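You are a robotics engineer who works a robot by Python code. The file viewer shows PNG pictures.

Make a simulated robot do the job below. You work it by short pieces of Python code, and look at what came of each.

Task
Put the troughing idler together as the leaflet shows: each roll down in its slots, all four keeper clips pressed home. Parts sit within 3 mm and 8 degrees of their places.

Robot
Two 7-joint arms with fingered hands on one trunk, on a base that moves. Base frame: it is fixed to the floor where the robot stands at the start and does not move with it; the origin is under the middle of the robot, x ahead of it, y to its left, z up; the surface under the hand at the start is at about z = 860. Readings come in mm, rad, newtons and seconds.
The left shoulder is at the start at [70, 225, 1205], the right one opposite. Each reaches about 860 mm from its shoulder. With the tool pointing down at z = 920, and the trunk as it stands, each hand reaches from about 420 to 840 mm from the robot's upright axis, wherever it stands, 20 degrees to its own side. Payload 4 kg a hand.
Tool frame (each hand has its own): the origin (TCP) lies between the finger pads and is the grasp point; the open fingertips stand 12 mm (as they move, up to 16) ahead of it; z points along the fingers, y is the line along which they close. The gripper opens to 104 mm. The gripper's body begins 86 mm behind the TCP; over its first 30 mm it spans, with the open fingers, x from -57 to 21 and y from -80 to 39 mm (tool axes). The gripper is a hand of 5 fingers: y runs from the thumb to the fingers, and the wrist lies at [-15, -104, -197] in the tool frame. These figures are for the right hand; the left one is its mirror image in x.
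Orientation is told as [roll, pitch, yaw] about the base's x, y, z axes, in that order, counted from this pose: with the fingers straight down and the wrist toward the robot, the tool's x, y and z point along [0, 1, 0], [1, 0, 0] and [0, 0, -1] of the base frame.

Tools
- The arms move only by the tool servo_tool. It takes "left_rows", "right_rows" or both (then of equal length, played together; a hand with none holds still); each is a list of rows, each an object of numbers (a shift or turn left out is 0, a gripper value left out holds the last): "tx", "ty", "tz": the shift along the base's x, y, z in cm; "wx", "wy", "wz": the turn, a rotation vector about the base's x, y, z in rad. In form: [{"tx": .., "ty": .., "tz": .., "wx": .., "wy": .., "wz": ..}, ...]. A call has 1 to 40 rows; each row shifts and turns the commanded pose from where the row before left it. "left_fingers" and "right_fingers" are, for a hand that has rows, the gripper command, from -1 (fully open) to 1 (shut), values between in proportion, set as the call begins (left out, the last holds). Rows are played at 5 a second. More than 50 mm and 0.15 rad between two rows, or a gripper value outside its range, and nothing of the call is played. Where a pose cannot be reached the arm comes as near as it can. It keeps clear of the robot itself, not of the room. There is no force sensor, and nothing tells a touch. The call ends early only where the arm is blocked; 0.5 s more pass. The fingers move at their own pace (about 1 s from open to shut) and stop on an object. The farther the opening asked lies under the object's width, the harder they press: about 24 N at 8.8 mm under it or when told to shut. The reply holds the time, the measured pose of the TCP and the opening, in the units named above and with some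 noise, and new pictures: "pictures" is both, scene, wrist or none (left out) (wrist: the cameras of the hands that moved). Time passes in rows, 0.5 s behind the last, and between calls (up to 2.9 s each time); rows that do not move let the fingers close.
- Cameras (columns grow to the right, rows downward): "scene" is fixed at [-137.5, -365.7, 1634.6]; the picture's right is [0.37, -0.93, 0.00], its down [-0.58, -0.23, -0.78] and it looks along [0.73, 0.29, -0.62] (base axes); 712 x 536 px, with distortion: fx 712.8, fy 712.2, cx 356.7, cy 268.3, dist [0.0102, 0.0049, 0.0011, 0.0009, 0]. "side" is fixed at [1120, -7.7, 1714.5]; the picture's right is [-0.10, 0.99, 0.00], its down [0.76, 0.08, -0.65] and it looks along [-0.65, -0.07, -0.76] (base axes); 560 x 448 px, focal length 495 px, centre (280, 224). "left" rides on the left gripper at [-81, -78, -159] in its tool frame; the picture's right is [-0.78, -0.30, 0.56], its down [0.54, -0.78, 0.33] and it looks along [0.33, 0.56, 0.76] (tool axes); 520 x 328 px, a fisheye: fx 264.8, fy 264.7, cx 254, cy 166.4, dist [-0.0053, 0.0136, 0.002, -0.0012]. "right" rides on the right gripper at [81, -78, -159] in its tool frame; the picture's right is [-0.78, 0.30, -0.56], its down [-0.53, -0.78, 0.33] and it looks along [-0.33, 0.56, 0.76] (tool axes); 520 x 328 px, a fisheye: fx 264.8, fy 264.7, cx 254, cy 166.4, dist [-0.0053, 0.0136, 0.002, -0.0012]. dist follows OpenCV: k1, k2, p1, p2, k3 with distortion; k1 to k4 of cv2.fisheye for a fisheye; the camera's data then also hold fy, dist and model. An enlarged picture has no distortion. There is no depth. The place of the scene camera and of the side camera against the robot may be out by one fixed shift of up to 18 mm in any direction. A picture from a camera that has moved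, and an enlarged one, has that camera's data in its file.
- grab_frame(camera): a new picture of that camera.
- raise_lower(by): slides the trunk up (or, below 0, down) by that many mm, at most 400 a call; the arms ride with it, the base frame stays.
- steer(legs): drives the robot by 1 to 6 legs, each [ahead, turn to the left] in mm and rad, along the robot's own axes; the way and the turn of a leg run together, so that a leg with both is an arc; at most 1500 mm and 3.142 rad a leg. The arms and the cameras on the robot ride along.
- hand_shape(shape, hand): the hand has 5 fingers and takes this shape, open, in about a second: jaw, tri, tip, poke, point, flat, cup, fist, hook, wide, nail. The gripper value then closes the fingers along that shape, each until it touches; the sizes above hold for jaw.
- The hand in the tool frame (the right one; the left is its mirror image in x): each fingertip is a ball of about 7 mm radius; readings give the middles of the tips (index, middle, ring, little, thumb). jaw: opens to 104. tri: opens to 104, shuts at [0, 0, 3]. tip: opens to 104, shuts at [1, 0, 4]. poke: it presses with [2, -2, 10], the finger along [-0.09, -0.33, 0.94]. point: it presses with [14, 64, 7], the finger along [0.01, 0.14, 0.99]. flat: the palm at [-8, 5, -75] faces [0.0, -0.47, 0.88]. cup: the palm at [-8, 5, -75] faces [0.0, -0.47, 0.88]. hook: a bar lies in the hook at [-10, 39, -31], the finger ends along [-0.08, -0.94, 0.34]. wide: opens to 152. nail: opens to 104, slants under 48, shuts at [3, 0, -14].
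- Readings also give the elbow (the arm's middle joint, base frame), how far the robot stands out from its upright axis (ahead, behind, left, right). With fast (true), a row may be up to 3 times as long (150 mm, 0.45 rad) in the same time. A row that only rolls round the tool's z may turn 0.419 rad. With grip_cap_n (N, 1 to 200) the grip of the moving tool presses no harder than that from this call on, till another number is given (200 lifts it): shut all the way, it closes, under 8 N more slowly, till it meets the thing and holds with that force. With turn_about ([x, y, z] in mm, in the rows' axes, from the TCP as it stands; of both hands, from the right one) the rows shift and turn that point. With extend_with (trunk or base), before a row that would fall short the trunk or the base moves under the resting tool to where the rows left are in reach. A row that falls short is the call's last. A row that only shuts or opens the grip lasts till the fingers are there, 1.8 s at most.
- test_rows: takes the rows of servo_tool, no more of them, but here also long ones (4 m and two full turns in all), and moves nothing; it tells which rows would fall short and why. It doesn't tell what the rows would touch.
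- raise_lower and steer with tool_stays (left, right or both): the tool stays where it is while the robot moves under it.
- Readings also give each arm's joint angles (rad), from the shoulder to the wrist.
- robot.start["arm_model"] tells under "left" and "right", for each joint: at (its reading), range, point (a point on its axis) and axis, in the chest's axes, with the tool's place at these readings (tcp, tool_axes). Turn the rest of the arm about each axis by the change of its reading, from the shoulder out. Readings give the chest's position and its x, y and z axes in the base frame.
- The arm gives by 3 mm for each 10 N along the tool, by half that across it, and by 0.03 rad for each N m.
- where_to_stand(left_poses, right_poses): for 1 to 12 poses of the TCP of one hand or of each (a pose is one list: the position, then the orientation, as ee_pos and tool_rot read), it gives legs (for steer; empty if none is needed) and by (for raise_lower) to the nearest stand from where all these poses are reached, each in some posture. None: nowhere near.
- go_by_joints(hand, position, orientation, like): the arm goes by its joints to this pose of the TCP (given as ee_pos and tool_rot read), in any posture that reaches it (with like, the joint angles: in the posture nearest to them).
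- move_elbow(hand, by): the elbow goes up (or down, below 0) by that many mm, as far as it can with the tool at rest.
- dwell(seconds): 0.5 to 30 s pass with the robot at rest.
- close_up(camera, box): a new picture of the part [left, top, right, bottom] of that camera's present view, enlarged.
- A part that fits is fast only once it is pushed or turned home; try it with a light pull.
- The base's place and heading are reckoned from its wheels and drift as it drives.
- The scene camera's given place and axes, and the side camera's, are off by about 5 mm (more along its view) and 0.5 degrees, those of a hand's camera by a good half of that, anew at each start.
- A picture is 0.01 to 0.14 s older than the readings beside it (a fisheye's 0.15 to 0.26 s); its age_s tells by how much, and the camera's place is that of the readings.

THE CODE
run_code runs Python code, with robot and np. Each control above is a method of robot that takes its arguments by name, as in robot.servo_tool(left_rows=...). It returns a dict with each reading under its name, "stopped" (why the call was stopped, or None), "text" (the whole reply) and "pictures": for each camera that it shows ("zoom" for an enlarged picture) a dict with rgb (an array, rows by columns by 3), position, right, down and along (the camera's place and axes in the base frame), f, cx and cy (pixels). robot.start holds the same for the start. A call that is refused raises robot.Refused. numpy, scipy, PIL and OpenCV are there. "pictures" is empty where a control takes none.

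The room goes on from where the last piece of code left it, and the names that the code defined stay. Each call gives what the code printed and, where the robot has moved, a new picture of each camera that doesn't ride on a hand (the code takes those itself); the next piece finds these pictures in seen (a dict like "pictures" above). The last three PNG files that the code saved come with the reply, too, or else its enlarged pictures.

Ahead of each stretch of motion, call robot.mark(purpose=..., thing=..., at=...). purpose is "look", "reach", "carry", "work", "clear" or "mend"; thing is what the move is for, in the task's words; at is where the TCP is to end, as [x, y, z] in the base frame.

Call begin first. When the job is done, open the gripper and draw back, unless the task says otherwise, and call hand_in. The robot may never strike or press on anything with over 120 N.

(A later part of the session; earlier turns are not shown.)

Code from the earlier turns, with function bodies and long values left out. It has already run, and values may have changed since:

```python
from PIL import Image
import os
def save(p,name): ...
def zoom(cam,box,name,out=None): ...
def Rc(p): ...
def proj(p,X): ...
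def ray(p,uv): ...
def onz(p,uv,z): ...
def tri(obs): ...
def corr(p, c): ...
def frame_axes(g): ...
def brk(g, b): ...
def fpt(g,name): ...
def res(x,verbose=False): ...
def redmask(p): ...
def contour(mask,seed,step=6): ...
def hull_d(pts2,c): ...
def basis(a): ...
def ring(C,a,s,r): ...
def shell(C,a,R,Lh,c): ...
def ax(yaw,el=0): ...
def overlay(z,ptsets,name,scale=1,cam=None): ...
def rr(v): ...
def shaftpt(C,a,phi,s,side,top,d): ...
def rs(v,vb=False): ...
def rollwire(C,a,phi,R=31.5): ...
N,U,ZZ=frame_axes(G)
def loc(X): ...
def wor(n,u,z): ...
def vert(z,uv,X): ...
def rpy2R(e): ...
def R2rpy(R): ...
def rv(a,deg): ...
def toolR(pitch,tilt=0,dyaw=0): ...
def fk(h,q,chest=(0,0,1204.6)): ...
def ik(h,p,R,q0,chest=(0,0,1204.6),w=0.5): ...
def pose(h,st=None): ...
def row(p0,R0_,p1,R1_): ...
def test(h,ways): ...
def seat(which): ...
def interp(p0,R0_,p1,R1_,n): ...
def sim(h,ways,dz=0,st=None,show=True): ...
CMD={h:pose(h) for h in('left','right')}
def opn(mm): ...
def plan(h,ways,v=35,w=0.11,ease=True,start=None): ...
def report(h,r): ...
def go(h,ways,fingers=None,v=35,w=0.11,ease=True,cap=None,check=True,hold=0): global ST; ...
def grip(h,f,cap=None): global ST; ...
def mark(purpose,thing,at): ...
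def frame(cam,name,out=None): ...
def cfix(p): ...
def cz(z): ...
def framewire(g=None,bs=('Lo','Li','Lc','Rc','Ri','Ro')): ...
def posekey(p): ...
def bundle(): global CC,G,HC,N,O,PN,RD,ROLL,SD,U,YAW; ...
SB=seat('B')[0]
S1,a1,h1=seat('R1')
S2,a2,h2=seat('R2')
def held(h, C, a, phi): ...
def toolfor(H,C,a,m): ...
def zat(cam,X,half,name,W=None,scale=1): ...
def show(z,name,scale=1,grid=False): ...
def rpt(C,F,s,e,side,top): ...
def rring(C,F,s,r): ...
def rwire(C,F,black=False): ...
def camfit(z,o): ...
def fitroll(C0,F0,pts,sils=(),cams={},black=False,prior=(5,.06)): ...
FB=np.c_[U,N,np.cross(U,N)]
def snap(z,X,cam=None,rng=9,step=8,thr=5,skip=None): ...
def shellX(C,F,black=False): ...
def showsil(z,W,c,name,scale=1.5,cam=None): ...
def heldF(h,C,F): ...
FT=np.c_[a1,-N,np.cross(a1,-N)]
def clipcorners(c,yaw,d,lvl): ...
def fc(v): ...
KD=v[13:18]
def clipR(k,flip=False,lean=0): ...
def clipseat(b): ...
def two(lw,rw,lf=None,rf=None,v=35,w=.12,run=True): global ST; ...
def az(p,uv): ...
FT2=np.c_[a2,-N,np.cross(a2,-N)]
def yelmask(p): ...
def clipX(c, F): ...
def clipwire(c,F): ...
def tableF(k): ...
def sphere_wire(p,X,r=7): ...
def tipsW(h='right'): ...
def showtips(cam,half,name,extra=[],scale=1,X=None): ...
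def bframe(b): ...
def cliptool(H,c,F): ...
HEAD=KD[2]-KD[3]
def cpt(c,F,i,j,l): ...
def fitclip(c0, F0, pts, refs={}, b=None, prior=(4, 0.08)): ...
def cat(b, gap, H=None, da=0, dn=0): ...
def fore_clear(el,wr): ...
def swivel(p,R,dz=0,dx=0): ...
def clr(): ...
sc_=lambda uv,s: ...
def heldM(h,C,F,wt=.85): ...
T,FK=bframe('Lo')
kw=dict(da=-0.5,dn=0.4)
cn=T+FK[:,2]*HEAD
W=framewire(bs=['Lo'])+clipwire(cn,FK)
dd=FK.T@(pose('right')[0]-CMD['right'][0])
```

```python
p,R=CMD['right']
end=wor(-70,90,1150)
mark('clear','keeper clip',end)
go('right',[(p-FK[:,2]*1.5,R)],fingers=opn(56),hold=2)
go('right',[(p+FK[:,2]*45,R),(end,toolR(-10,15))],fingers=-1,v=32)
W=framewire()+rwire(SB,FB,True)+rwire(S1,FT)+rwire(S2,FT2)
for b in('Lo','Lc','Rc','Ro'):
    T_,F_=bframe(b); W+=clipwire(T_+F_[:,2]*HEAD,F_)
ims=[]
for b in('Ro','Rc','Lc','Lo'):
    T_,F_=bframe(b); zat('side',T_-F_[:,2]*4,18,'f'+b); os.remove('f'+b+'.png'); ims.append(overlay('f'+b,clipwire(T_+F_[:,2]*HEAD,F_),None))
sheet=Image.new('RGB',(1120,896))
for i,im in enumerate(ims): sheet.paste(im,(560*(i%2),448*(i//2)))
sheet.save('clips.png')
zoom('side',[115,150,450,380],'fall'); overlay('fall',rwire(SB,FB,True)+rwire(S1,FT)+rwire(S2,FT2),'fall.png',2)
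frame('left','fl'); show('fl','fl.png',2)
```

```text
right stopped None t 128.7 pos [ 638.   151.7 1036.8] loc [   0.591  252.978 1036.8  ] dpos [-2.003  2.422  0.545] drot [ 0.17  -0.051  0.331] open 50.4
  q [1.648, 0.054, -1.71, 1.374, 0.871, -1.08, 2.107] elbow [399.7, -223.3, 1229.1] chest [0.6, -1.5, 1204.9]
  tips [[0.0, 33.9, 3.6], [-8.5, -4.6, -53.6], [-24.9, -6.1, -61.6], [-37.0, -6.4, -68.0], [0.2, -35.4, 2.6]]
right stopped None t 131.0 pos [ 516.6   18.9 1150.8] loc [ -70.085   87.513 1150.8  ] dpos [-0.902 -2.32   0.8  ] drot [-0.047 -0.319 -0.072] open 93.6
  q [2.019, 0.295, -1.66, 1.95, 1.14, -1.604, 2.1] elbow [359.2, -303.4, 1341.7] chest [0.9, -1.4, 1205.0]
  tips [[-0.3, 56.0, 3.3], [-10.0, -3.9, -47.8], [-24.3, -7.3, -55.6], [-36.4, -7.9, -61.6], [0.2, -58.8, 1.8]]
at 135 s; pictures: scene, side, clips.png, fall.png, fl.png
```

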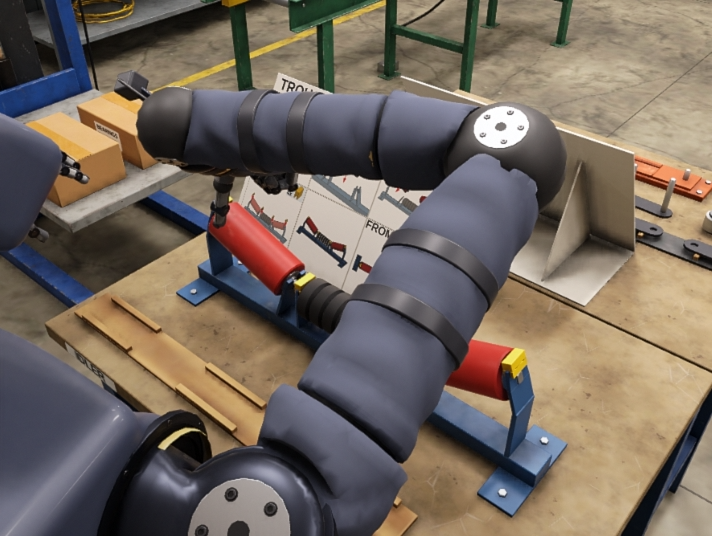

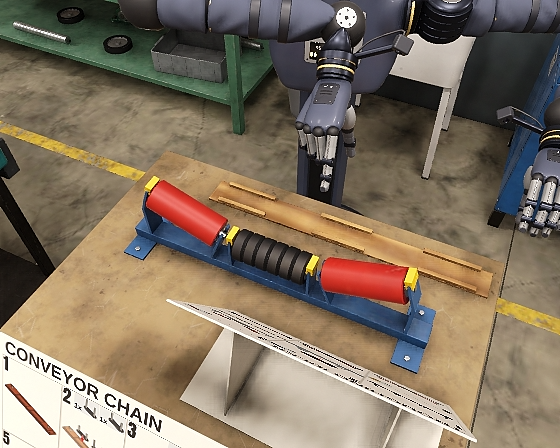

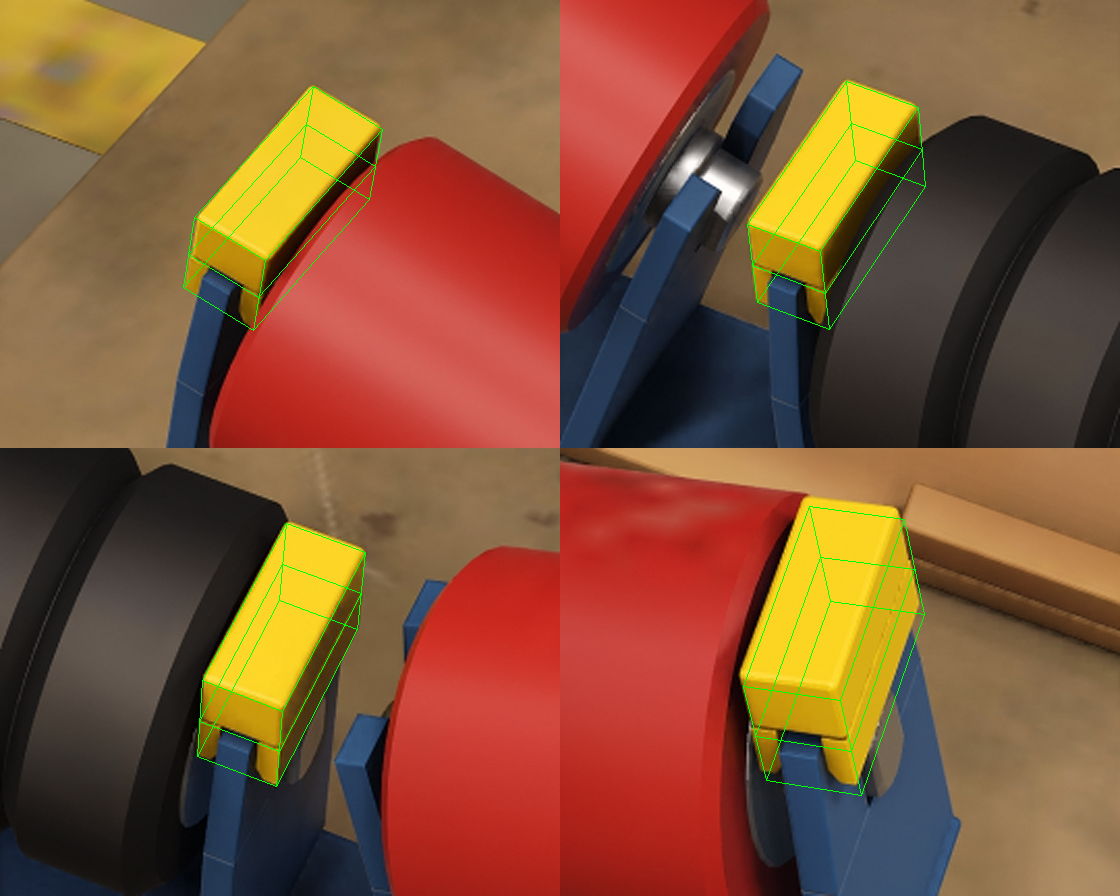

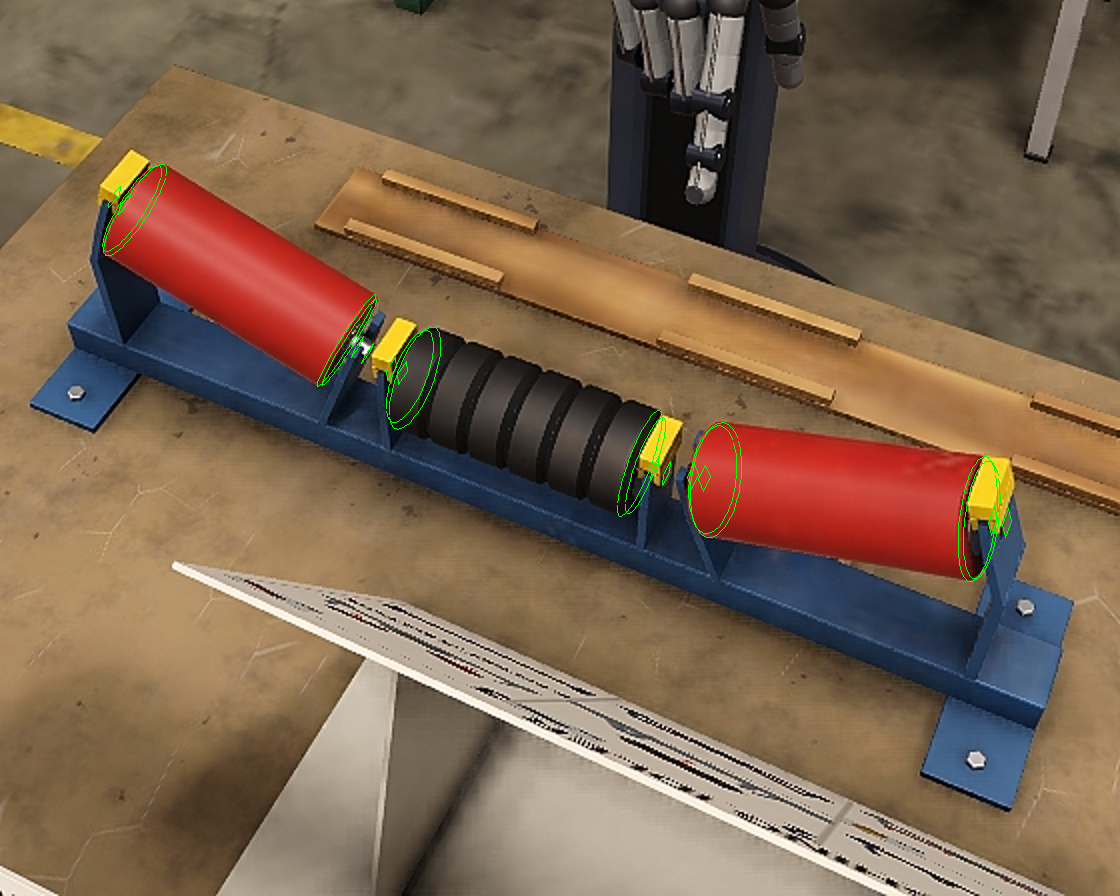

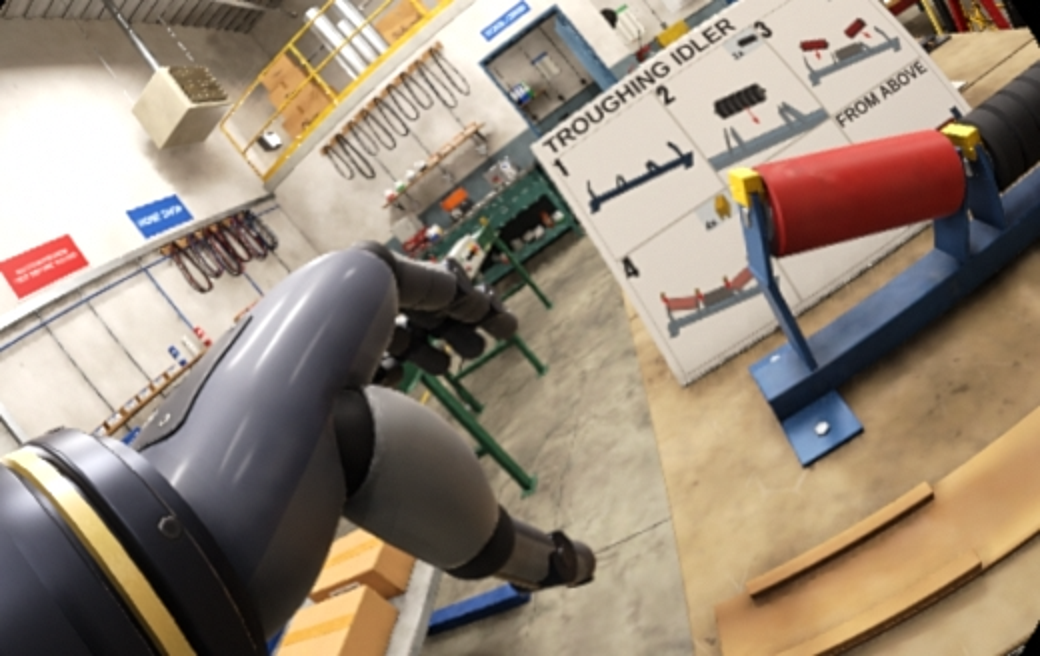

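```python
T,FK=bframe('Lo')
zat('side',T+FK[:,2]*2,15,'c_sd');zat('left',T+FK[:,2]*2,20,'c_l');zat('right',T+FK[:,2]*2,25,'c_r')
```

```text
at 138 s; pictures: c_sd.png, c_l.png, c_r.png
```

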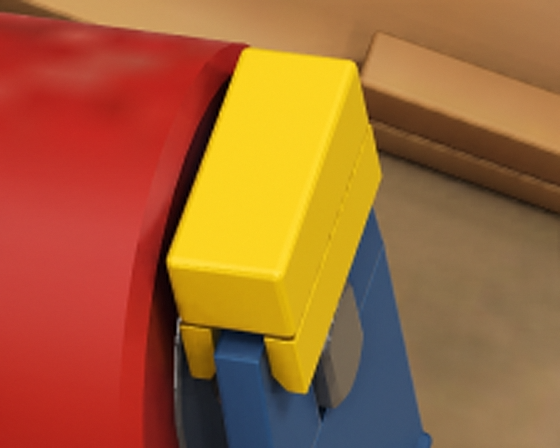

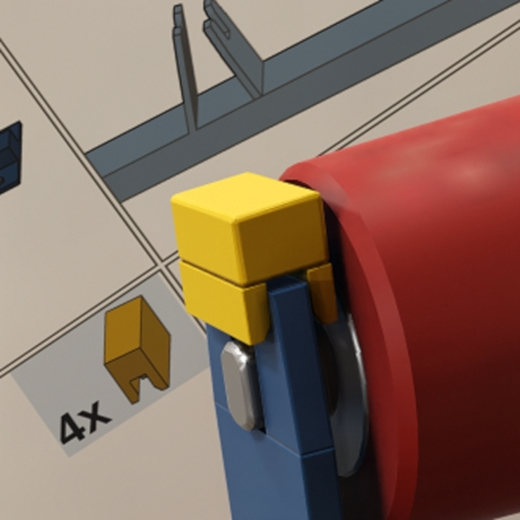

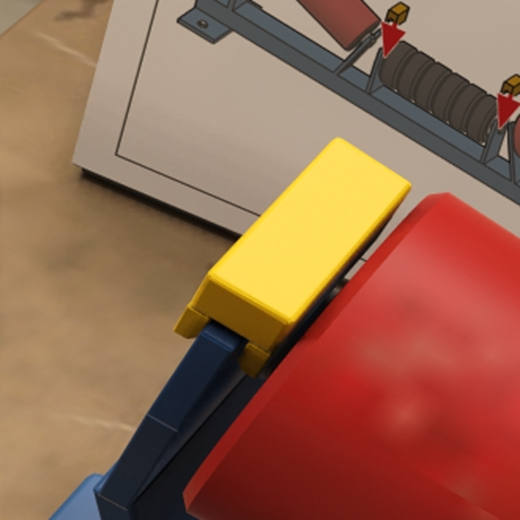

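```python
cn=T+FK[:,2]*HEAD
pts=[('c_sd',-1,1,'t',(355,60)),('c_sd',-1,1,'b',(382,177)),('c_sd',1,1,'t',(280,276)),('c_sd',1,1,'m',(296,340)),('c_sd',1,1,'b',(306,394)),('c_sd',-1,-1,'t',(243,48)),('c_sd',1,-1,'t',(166,262)),('c_sd',1,-1,'b',(192,379)),('c_sd',1,-1,'m',(180,325)),
('c_l',1,1,'t',(171,196)),('c_l',1,1,'m',(180,262)),('c_l',1,1,'b',(189,315)),('c_l',-1,1,'m',(245,288)),('c_l',-1,1,'b',(252,346)),('c_l',-1,-1,'b',(338,320)),('c_l',-1,1,'t',(235,220)),('c_l',-1,-1,'t',(321,193)),('c_l',1,-1,'t',(247,172)),
('c_r',1,1,'t',(336,136)),('c_r',1,-1,'t',(412,186)),('c_r',-1,1,'t',(207,273)),('c_r',-1,-1,'t',(289,324)),('c_r',-1,1,'b',(173,330)),('c_r',-1,-1,'b',(254,378))]
cm,Fc,cs=fitclip(cn,FK,pts,{'c_l':dict(Lo_n_to_l=(271,293),Lo_n_to_r=(305,282),Lo_n_sh_l=(302,455),Lo_n_sh_r=(333,448)),'c_r':dict(Lo_n_sh_l=(147,413),Lo_n_sh_r=(177,432),Lo_n_to_l=(203,333),Lo_n_to_r=(232,352))},'Lo')
for b,o in(('Rc',[(1,-1,'t',(188,222)),(1,1,'t',(262,250)),(-1,-1,'t',(287,80)),(-1,1,'t',(358,107))]),):
    pass
```

```text
cost 10.8 82 shift(n,a,h) [-0.254 -0.518  1.726] turn(n,a,h) [0.155 0.039 0.197] camoff [-0.421  0.894 -1.042]
 leg-bottom line vs bracket tips (n,a,h): [array([-16.096,  -0.52 ,  -7.359]), array([15.561, -0.411, -7.38 ])]  top [-0.254 -0.518 11.965]
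at 138 s; pictures: none, as the robot has not moved
```

```python
RP=toolR(0,20)
def pp(h): return T+FK[:,2]*h-FK[:,1]*1.2
mark('mend','keeper clip',pp(15))
go('right',[(pp(70),RP),(pp(29),RP)],fingers=1,v=30)
showtips('side',18,'t_sd',clipwire(cm,Fc),X=T+FK[:,2]*14);zat('left',T+FK[:,2]*14,24,'c_l');showtips('right',45,'t_r',clipwire(cm,Fc),X=T+FK[:,2]*14)
```

```text
right stopped None t 140.5 pos [ 634.6  143.5 1052.2] loc [   0.093  244.115 1052.2  ] dpos [-0.697 -2.27  -0.484] drot [-0.041 -0.107  0.052] open 71.4
  q [1.672, -0.051, -1.632, 1.223, 0.998, -1.295, 1.834] elbow [397.2, -189.2, 1239.0] chest [0.6, 0.9, 1207.7]
  tips [[0.6, 46.1, 5.5], [-9.0, -4.1, -46.9], [-24.3, -7.3, -55.6], [-36.4, -7.9, -61.6], [0.1, -29.1, 2.6]]
at 142 s; pictures: scene, side, t_sdo.png, c_l.png, t_ro.png
```

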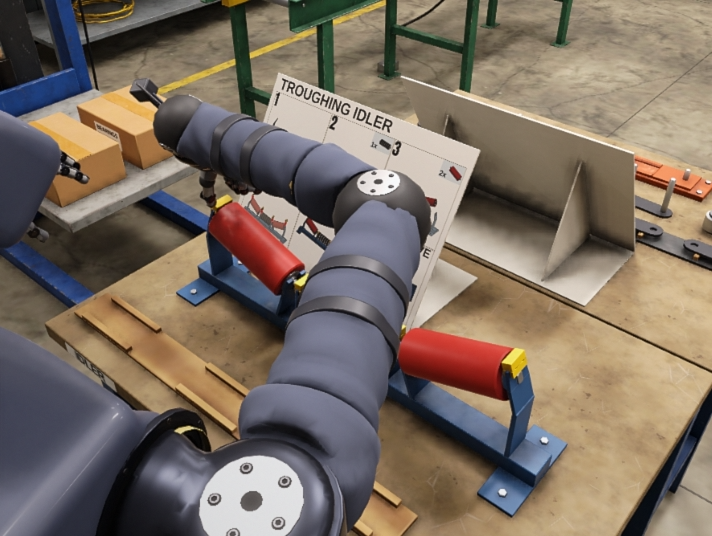

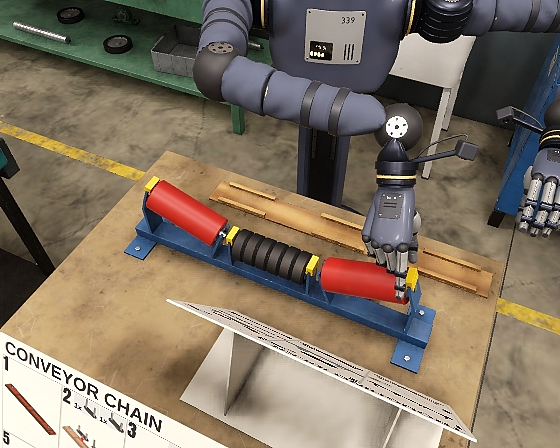

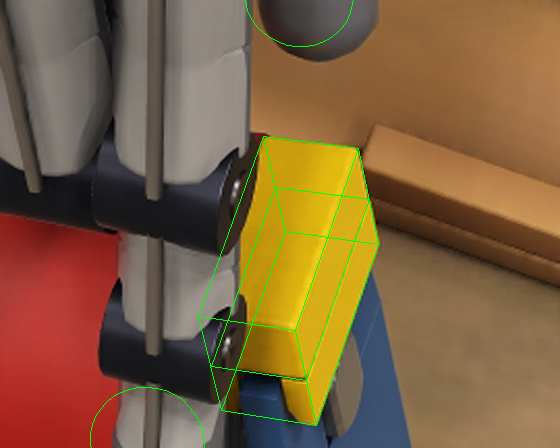

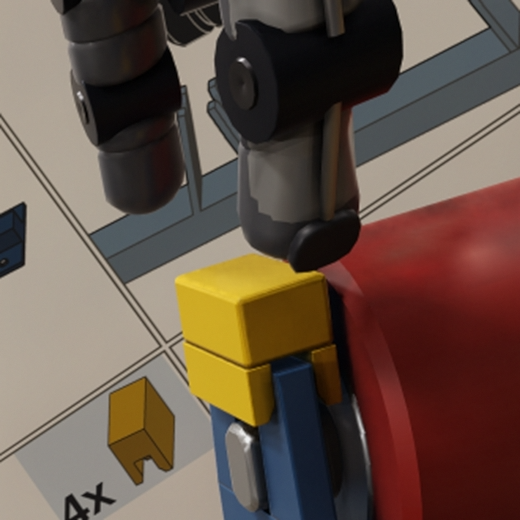

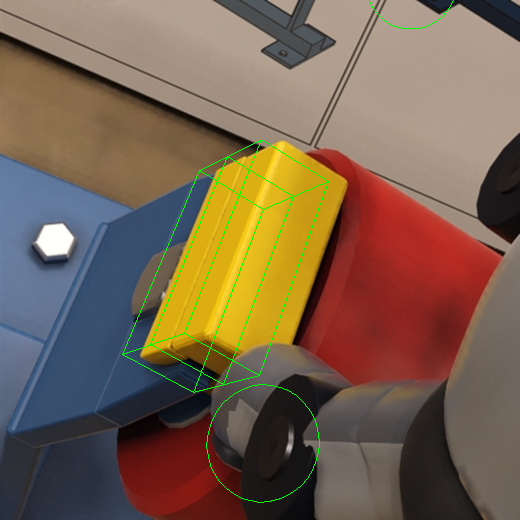

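```python
grip('right',opn(2))
zat('left',T+FK[:,2]*14,24,'c_l');showtips('right',60,'t_r',X=T+FK[:,2]*20);showtips('side',22,'t_sd',X=T+FK[:,2]*20)
```

```text
right stopped None t 149.2 pos [ 634.6  143.5 1052.6] loc [   0.093  244.115 1052.6  ] dpos [-0.697 -2.27  -0.084] drot [-0.041 -0.107  0.052] open 25.2
  q [1.674, -0.051, -1.632, 1.225, 1.0, -1.295, 1.834] elbow [397.2, -189.2, 1239.0] chest [0.6, 1.0, 1207.6]
  tips [[0.1, 34.3, 4.0], [-9.0, -4.1, -46.9], [-24.3, -7.3, -55.6], [-36.4, -7.9, -61.6], [-0.2, -3.5, 3.2]]
at 151 s; pictures: scene, side, c_l.png, t_ro.png, t_sdo.png
```

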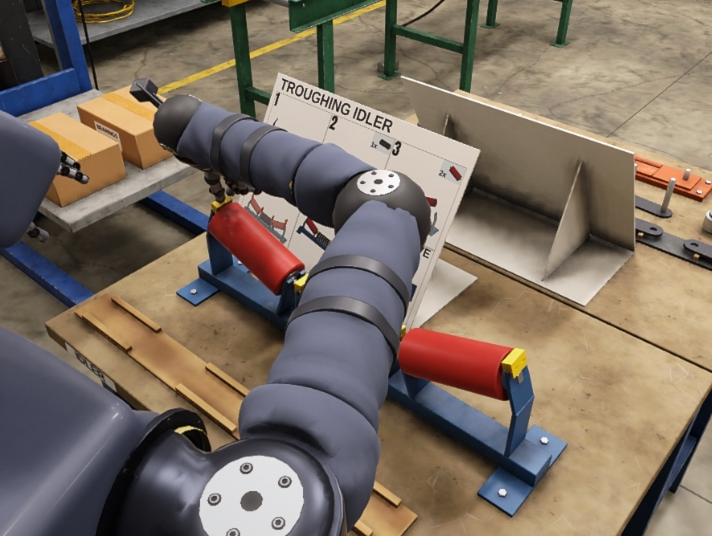

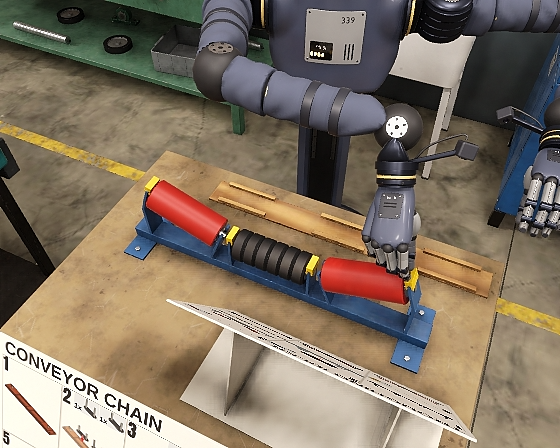

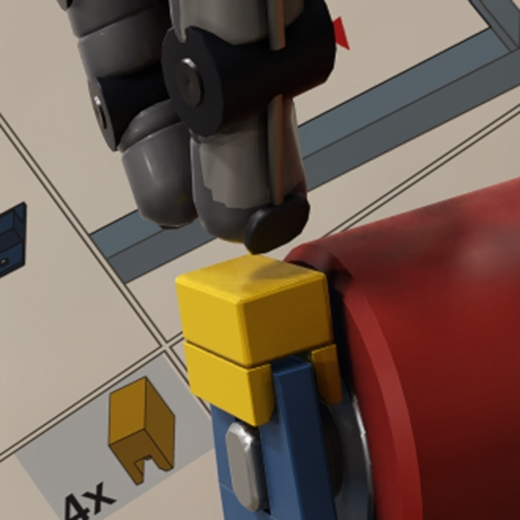

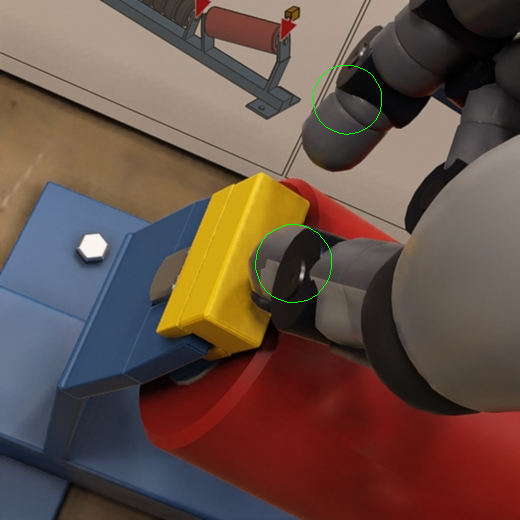

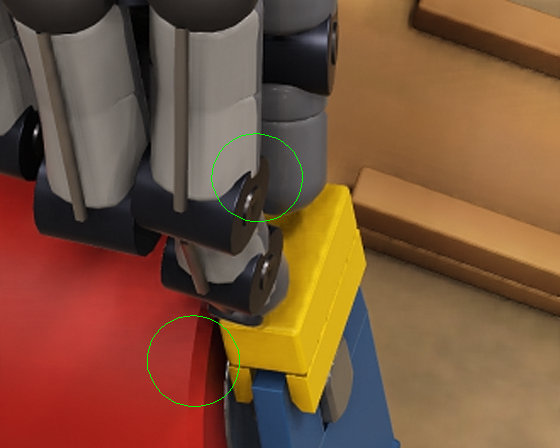

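```python
t=robot.test_rows(right_rows=[dict(tx=0.)])['text']; print(t)
import re,ast
tips=np.array(ast.literal_eval(t[t.index('[['):t.rindex(']]')+2])); print([FK.T@(q-T) for q in tips[[0,4]]])
zat('left',T+FK[:,2]*14,24,'c_l');zat('right',T+FK[:,2]*20,45,'c_r');zat('side',T+FK[:,2]*20,20,'c_sd')
```

```text
every row is in reach
right fingertips at the last pose, as now bent (base frame): [[648.0, 143.0, 1050.0], [622.0, 123.0, 1094.0], [613.0, 107.0, 1096.0], [608.0, 96.0, 1099.0], [628.0, 148.0, 1050.0]]
[array([12.905, -0.626, 25.936]), array([-7.624, -2.405, 26.582])]
at 151 s; pictures: scene, side, c_l.png, c_r.png, c_sd.png
```

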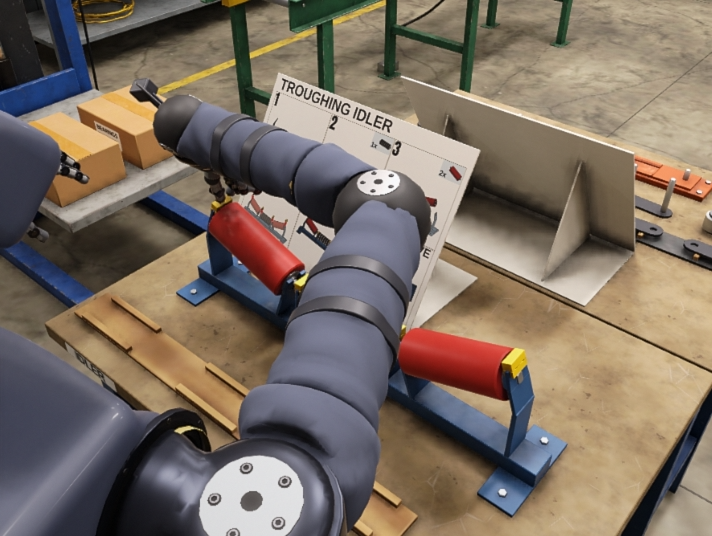

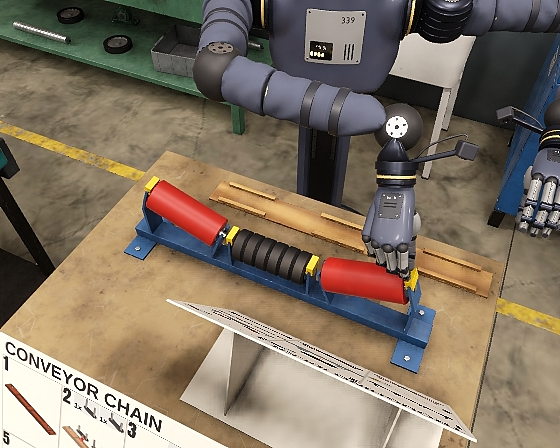

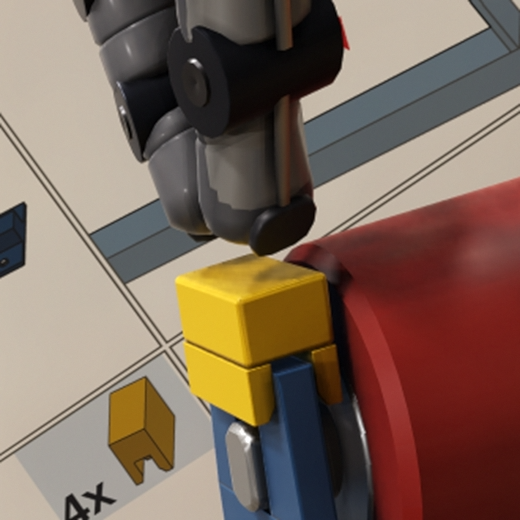

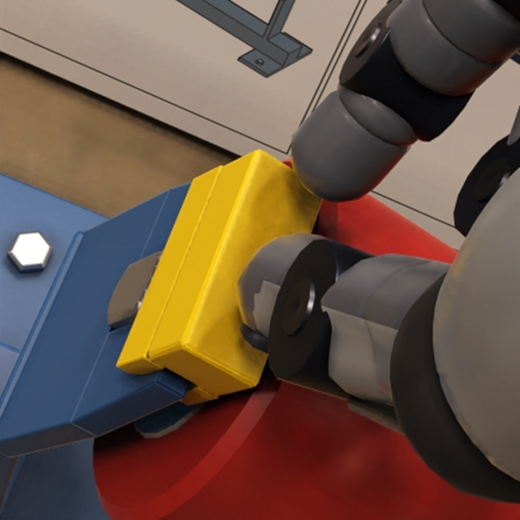

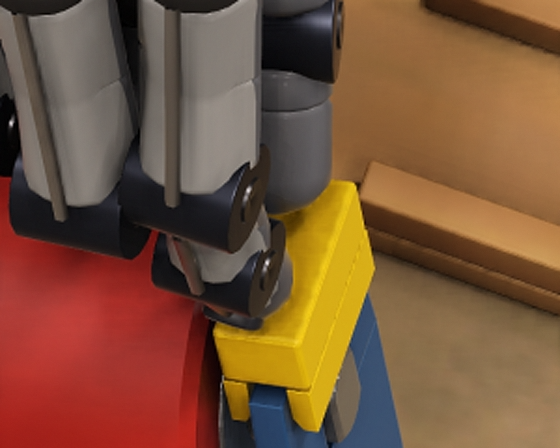

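```python
mark('work','keeper clip',pp(15))
go('right',[(pp(25)-N*0.7,RP),(pp(14.5)-N*0.7,RP)],v=2,ease=False,hold=1)
print(FK.T@(pose('right')[0]-CMD['right'][0]))
W=clipwire(T+FK[:,2]*HEAD,FK)
zat('side',T+FK[:,2]*2,15,'c_sd',W);zat('left',T+FK[:,2]*8,22,'c_l')
```

```text
right stopped None t 152.9 pos [ 634.4  148.9 1048.6] loc [  -1.881  249.145 1048.6  ] dpos [-1.872 -1.773  9.545] drot [ 0.331 -0.602 -0.061] open 0.0
  q [1.66, -0.065, -1.635, 1.206, 0.981, -1.285, 1.841] elbow [397.9, -184.1, 1236.0] chest [-1.5, -0.2, 1205.7]
  tips [[3.0, 4.1, 3.2], [-9.3, -1.3, -58.5], [-24.9, -4.9, -65.6], [-37.1, -6.1, -70.3], [-5.0, -0.9, 0.6]]
[-1.181  1.104  9.754]
at 153 s; pictures: scene, side, c_sdo.png, c_l.png
```

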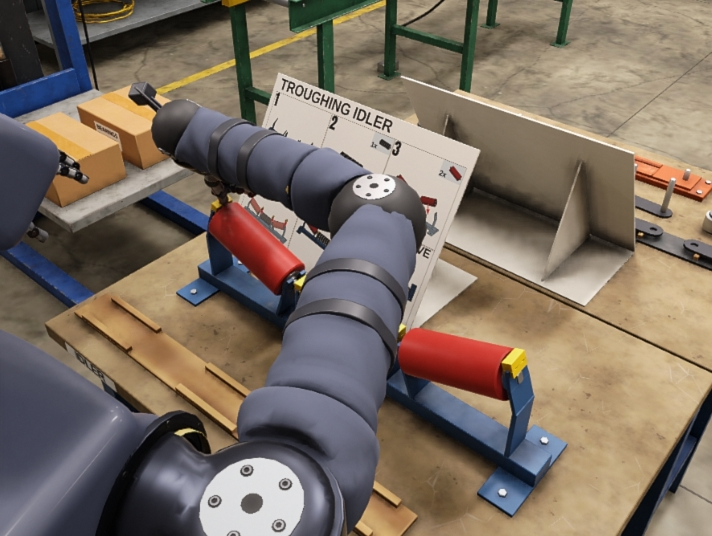

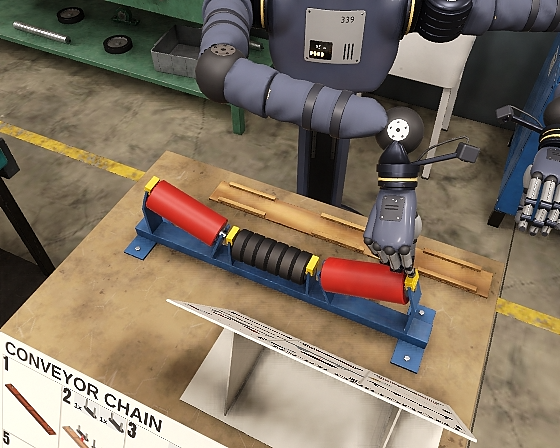

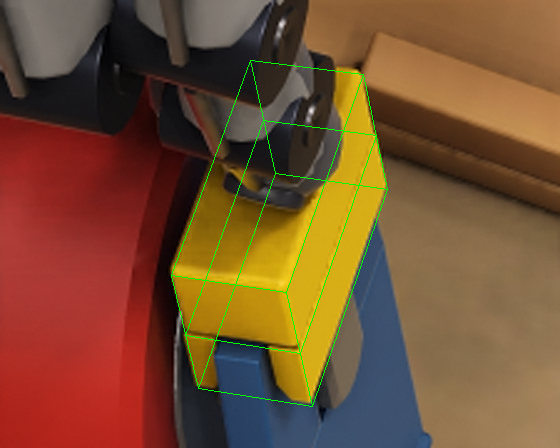

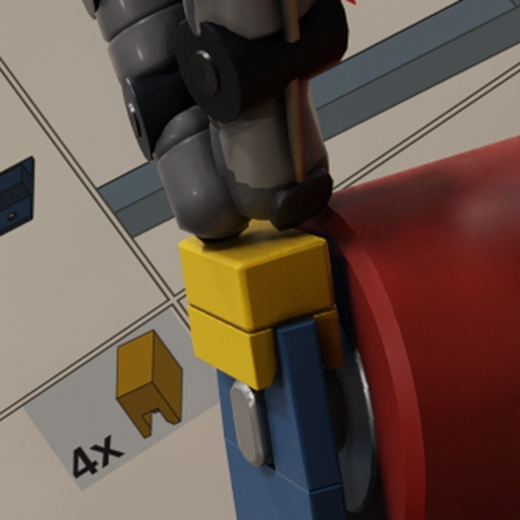

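```python
mark('clear','keeper clip',end)
go('right',[(pp(60),RP)],v=20,ease=False)
go('right',[(end,toolR(-10,15))],fingers=opn(80),v=35)
ims=[]
for b in('Ro','Rc','Lc','Lo'):
    T_,F_=bframe(b); zat('side',T_-F_[:,2]*4,15,'f'+b); os.remove('f'+b+'.png'); ims.append(overlay('f'+b,clipwire(T_+F_[:,2]*HEAD,F_),None))
sheet=Image.new('RGB',(1120,896))
for i,im in enumerate(ims): sheet.paste(im,(560*(i%2),448*(i//2)))
sheet.save('clips.png')
zoom('side',[115,150,450,380],'fall'); overlay('fall',rwire(SB,FB,True)+rwire(S1,FT)+rwire(S2,FT2),'fall.png',2)
zat('left',T+FK[:,2]*2,20,'c_l')
```

```text
right stopped None t 154.0 pos [ 630.4  136.2 1082.9] loc [  -1.458  235.837 1082.9  ] dpos [-1.399  0.417  1.078] drot [-0.058  0.02   0.052] open 0.0
  q [1.709, -0.021, -1.583, 1.255, 1.025, -1.344, 1.803] elbow [396.1, -200.0, 1251.3] chest [-0.5, 0.2, 1205.6]
  tips [[3.0, 4.1, 3.2], [-9.3, -1.3, -58.5], [-24.9, -4.9, -65.6], [-36.5, -5.8, -70.6], [-5.0, -0.9, 0.6]]
right stopped None t 156.0 pos [ 517.2   20.7 1150.8] loc [ -70.114   89.41  1150.8  ] dpos [-0.302 -0.52   0.8  ] drot [0.125 0.106 0.042] open 78.4
  q [1.911, 0.298, -1.553, 1.948, 1.073, -1.696, 2.051] elbow [372.2, -301.7, 1315.9] chest [-0.4, -0.1, 1205.0]
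  tips [[-0.4, 46.7, 3.5], [-8.8, -4.1, -46.8], [-24.6, -6.9, -54.6], [-35.4, -7.8, -62.5], [-0.8, -48.3, 2.8]]
at 156 s; pictures: scene, side, clips.png, fall.png, c_l.png
```

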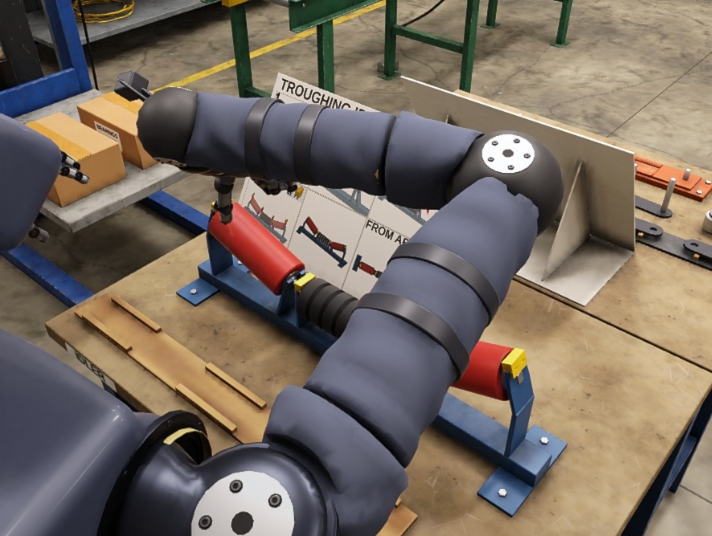

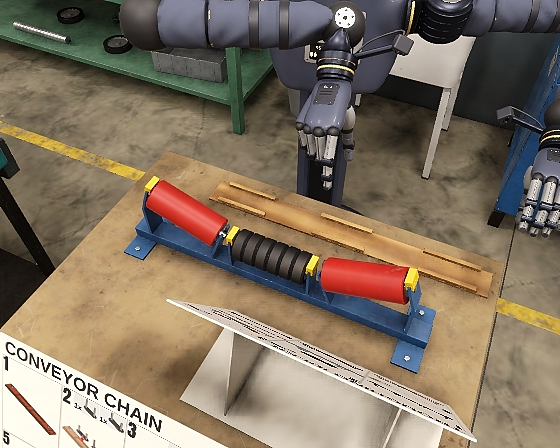

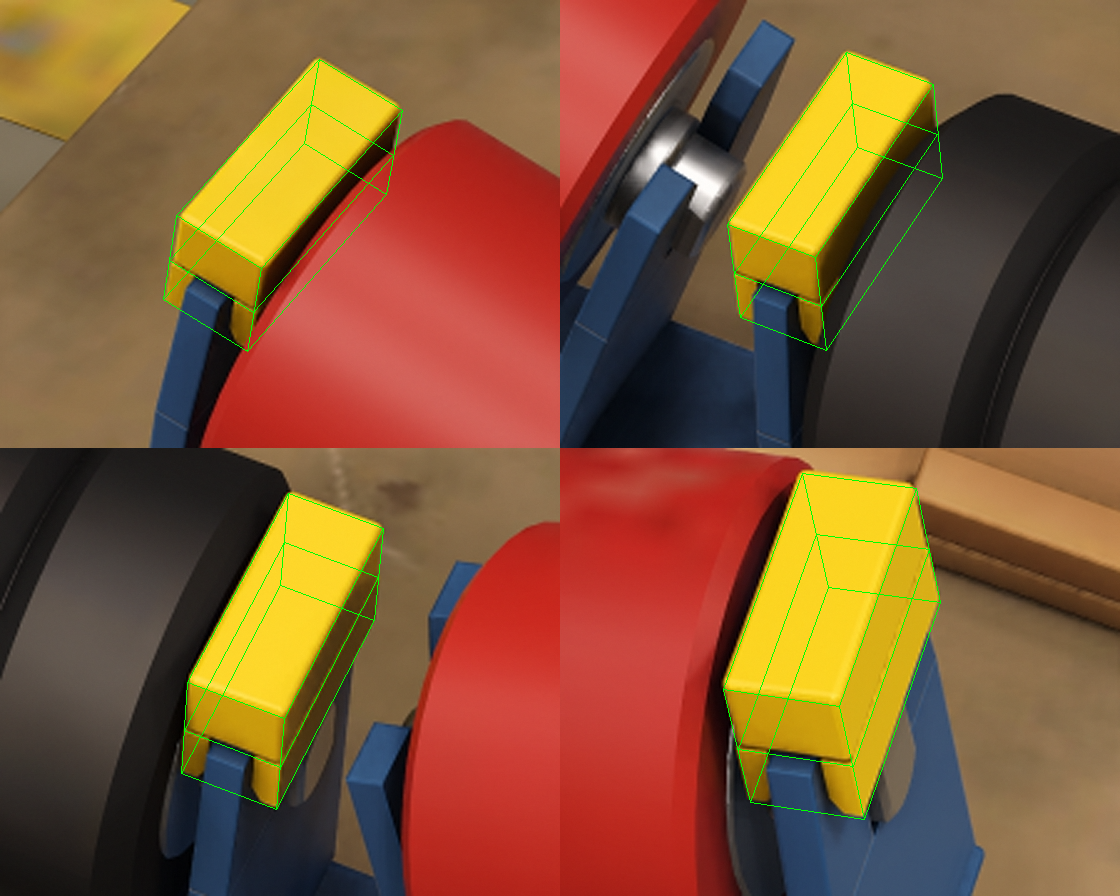

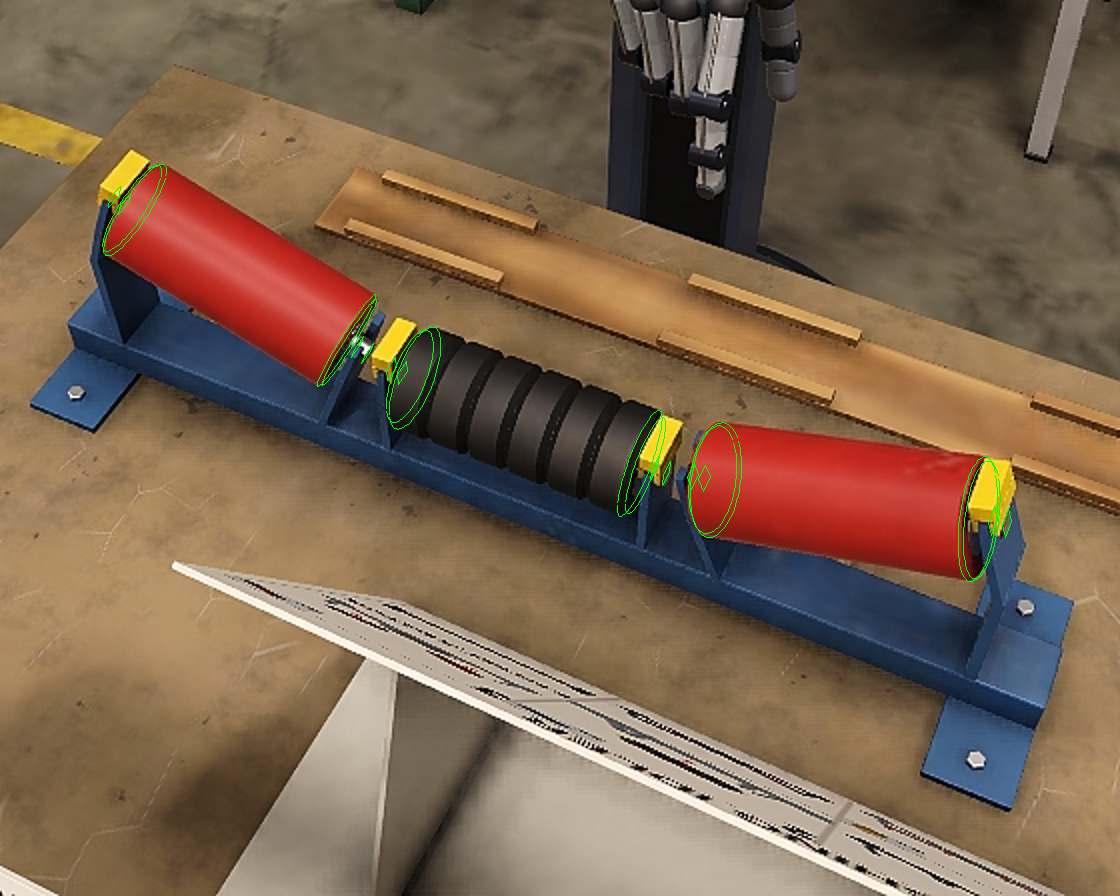

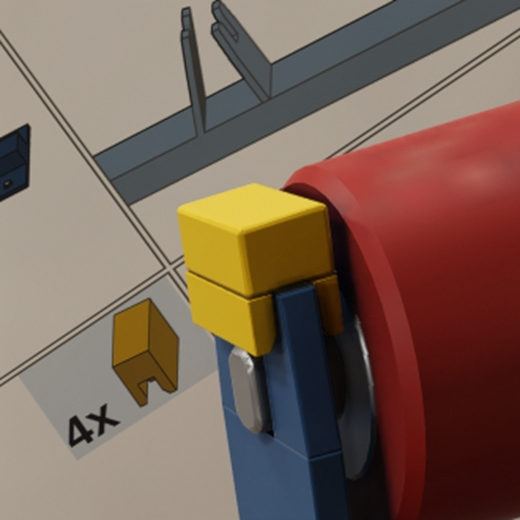

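Request:
hand_in()

```text
Handed in.
```

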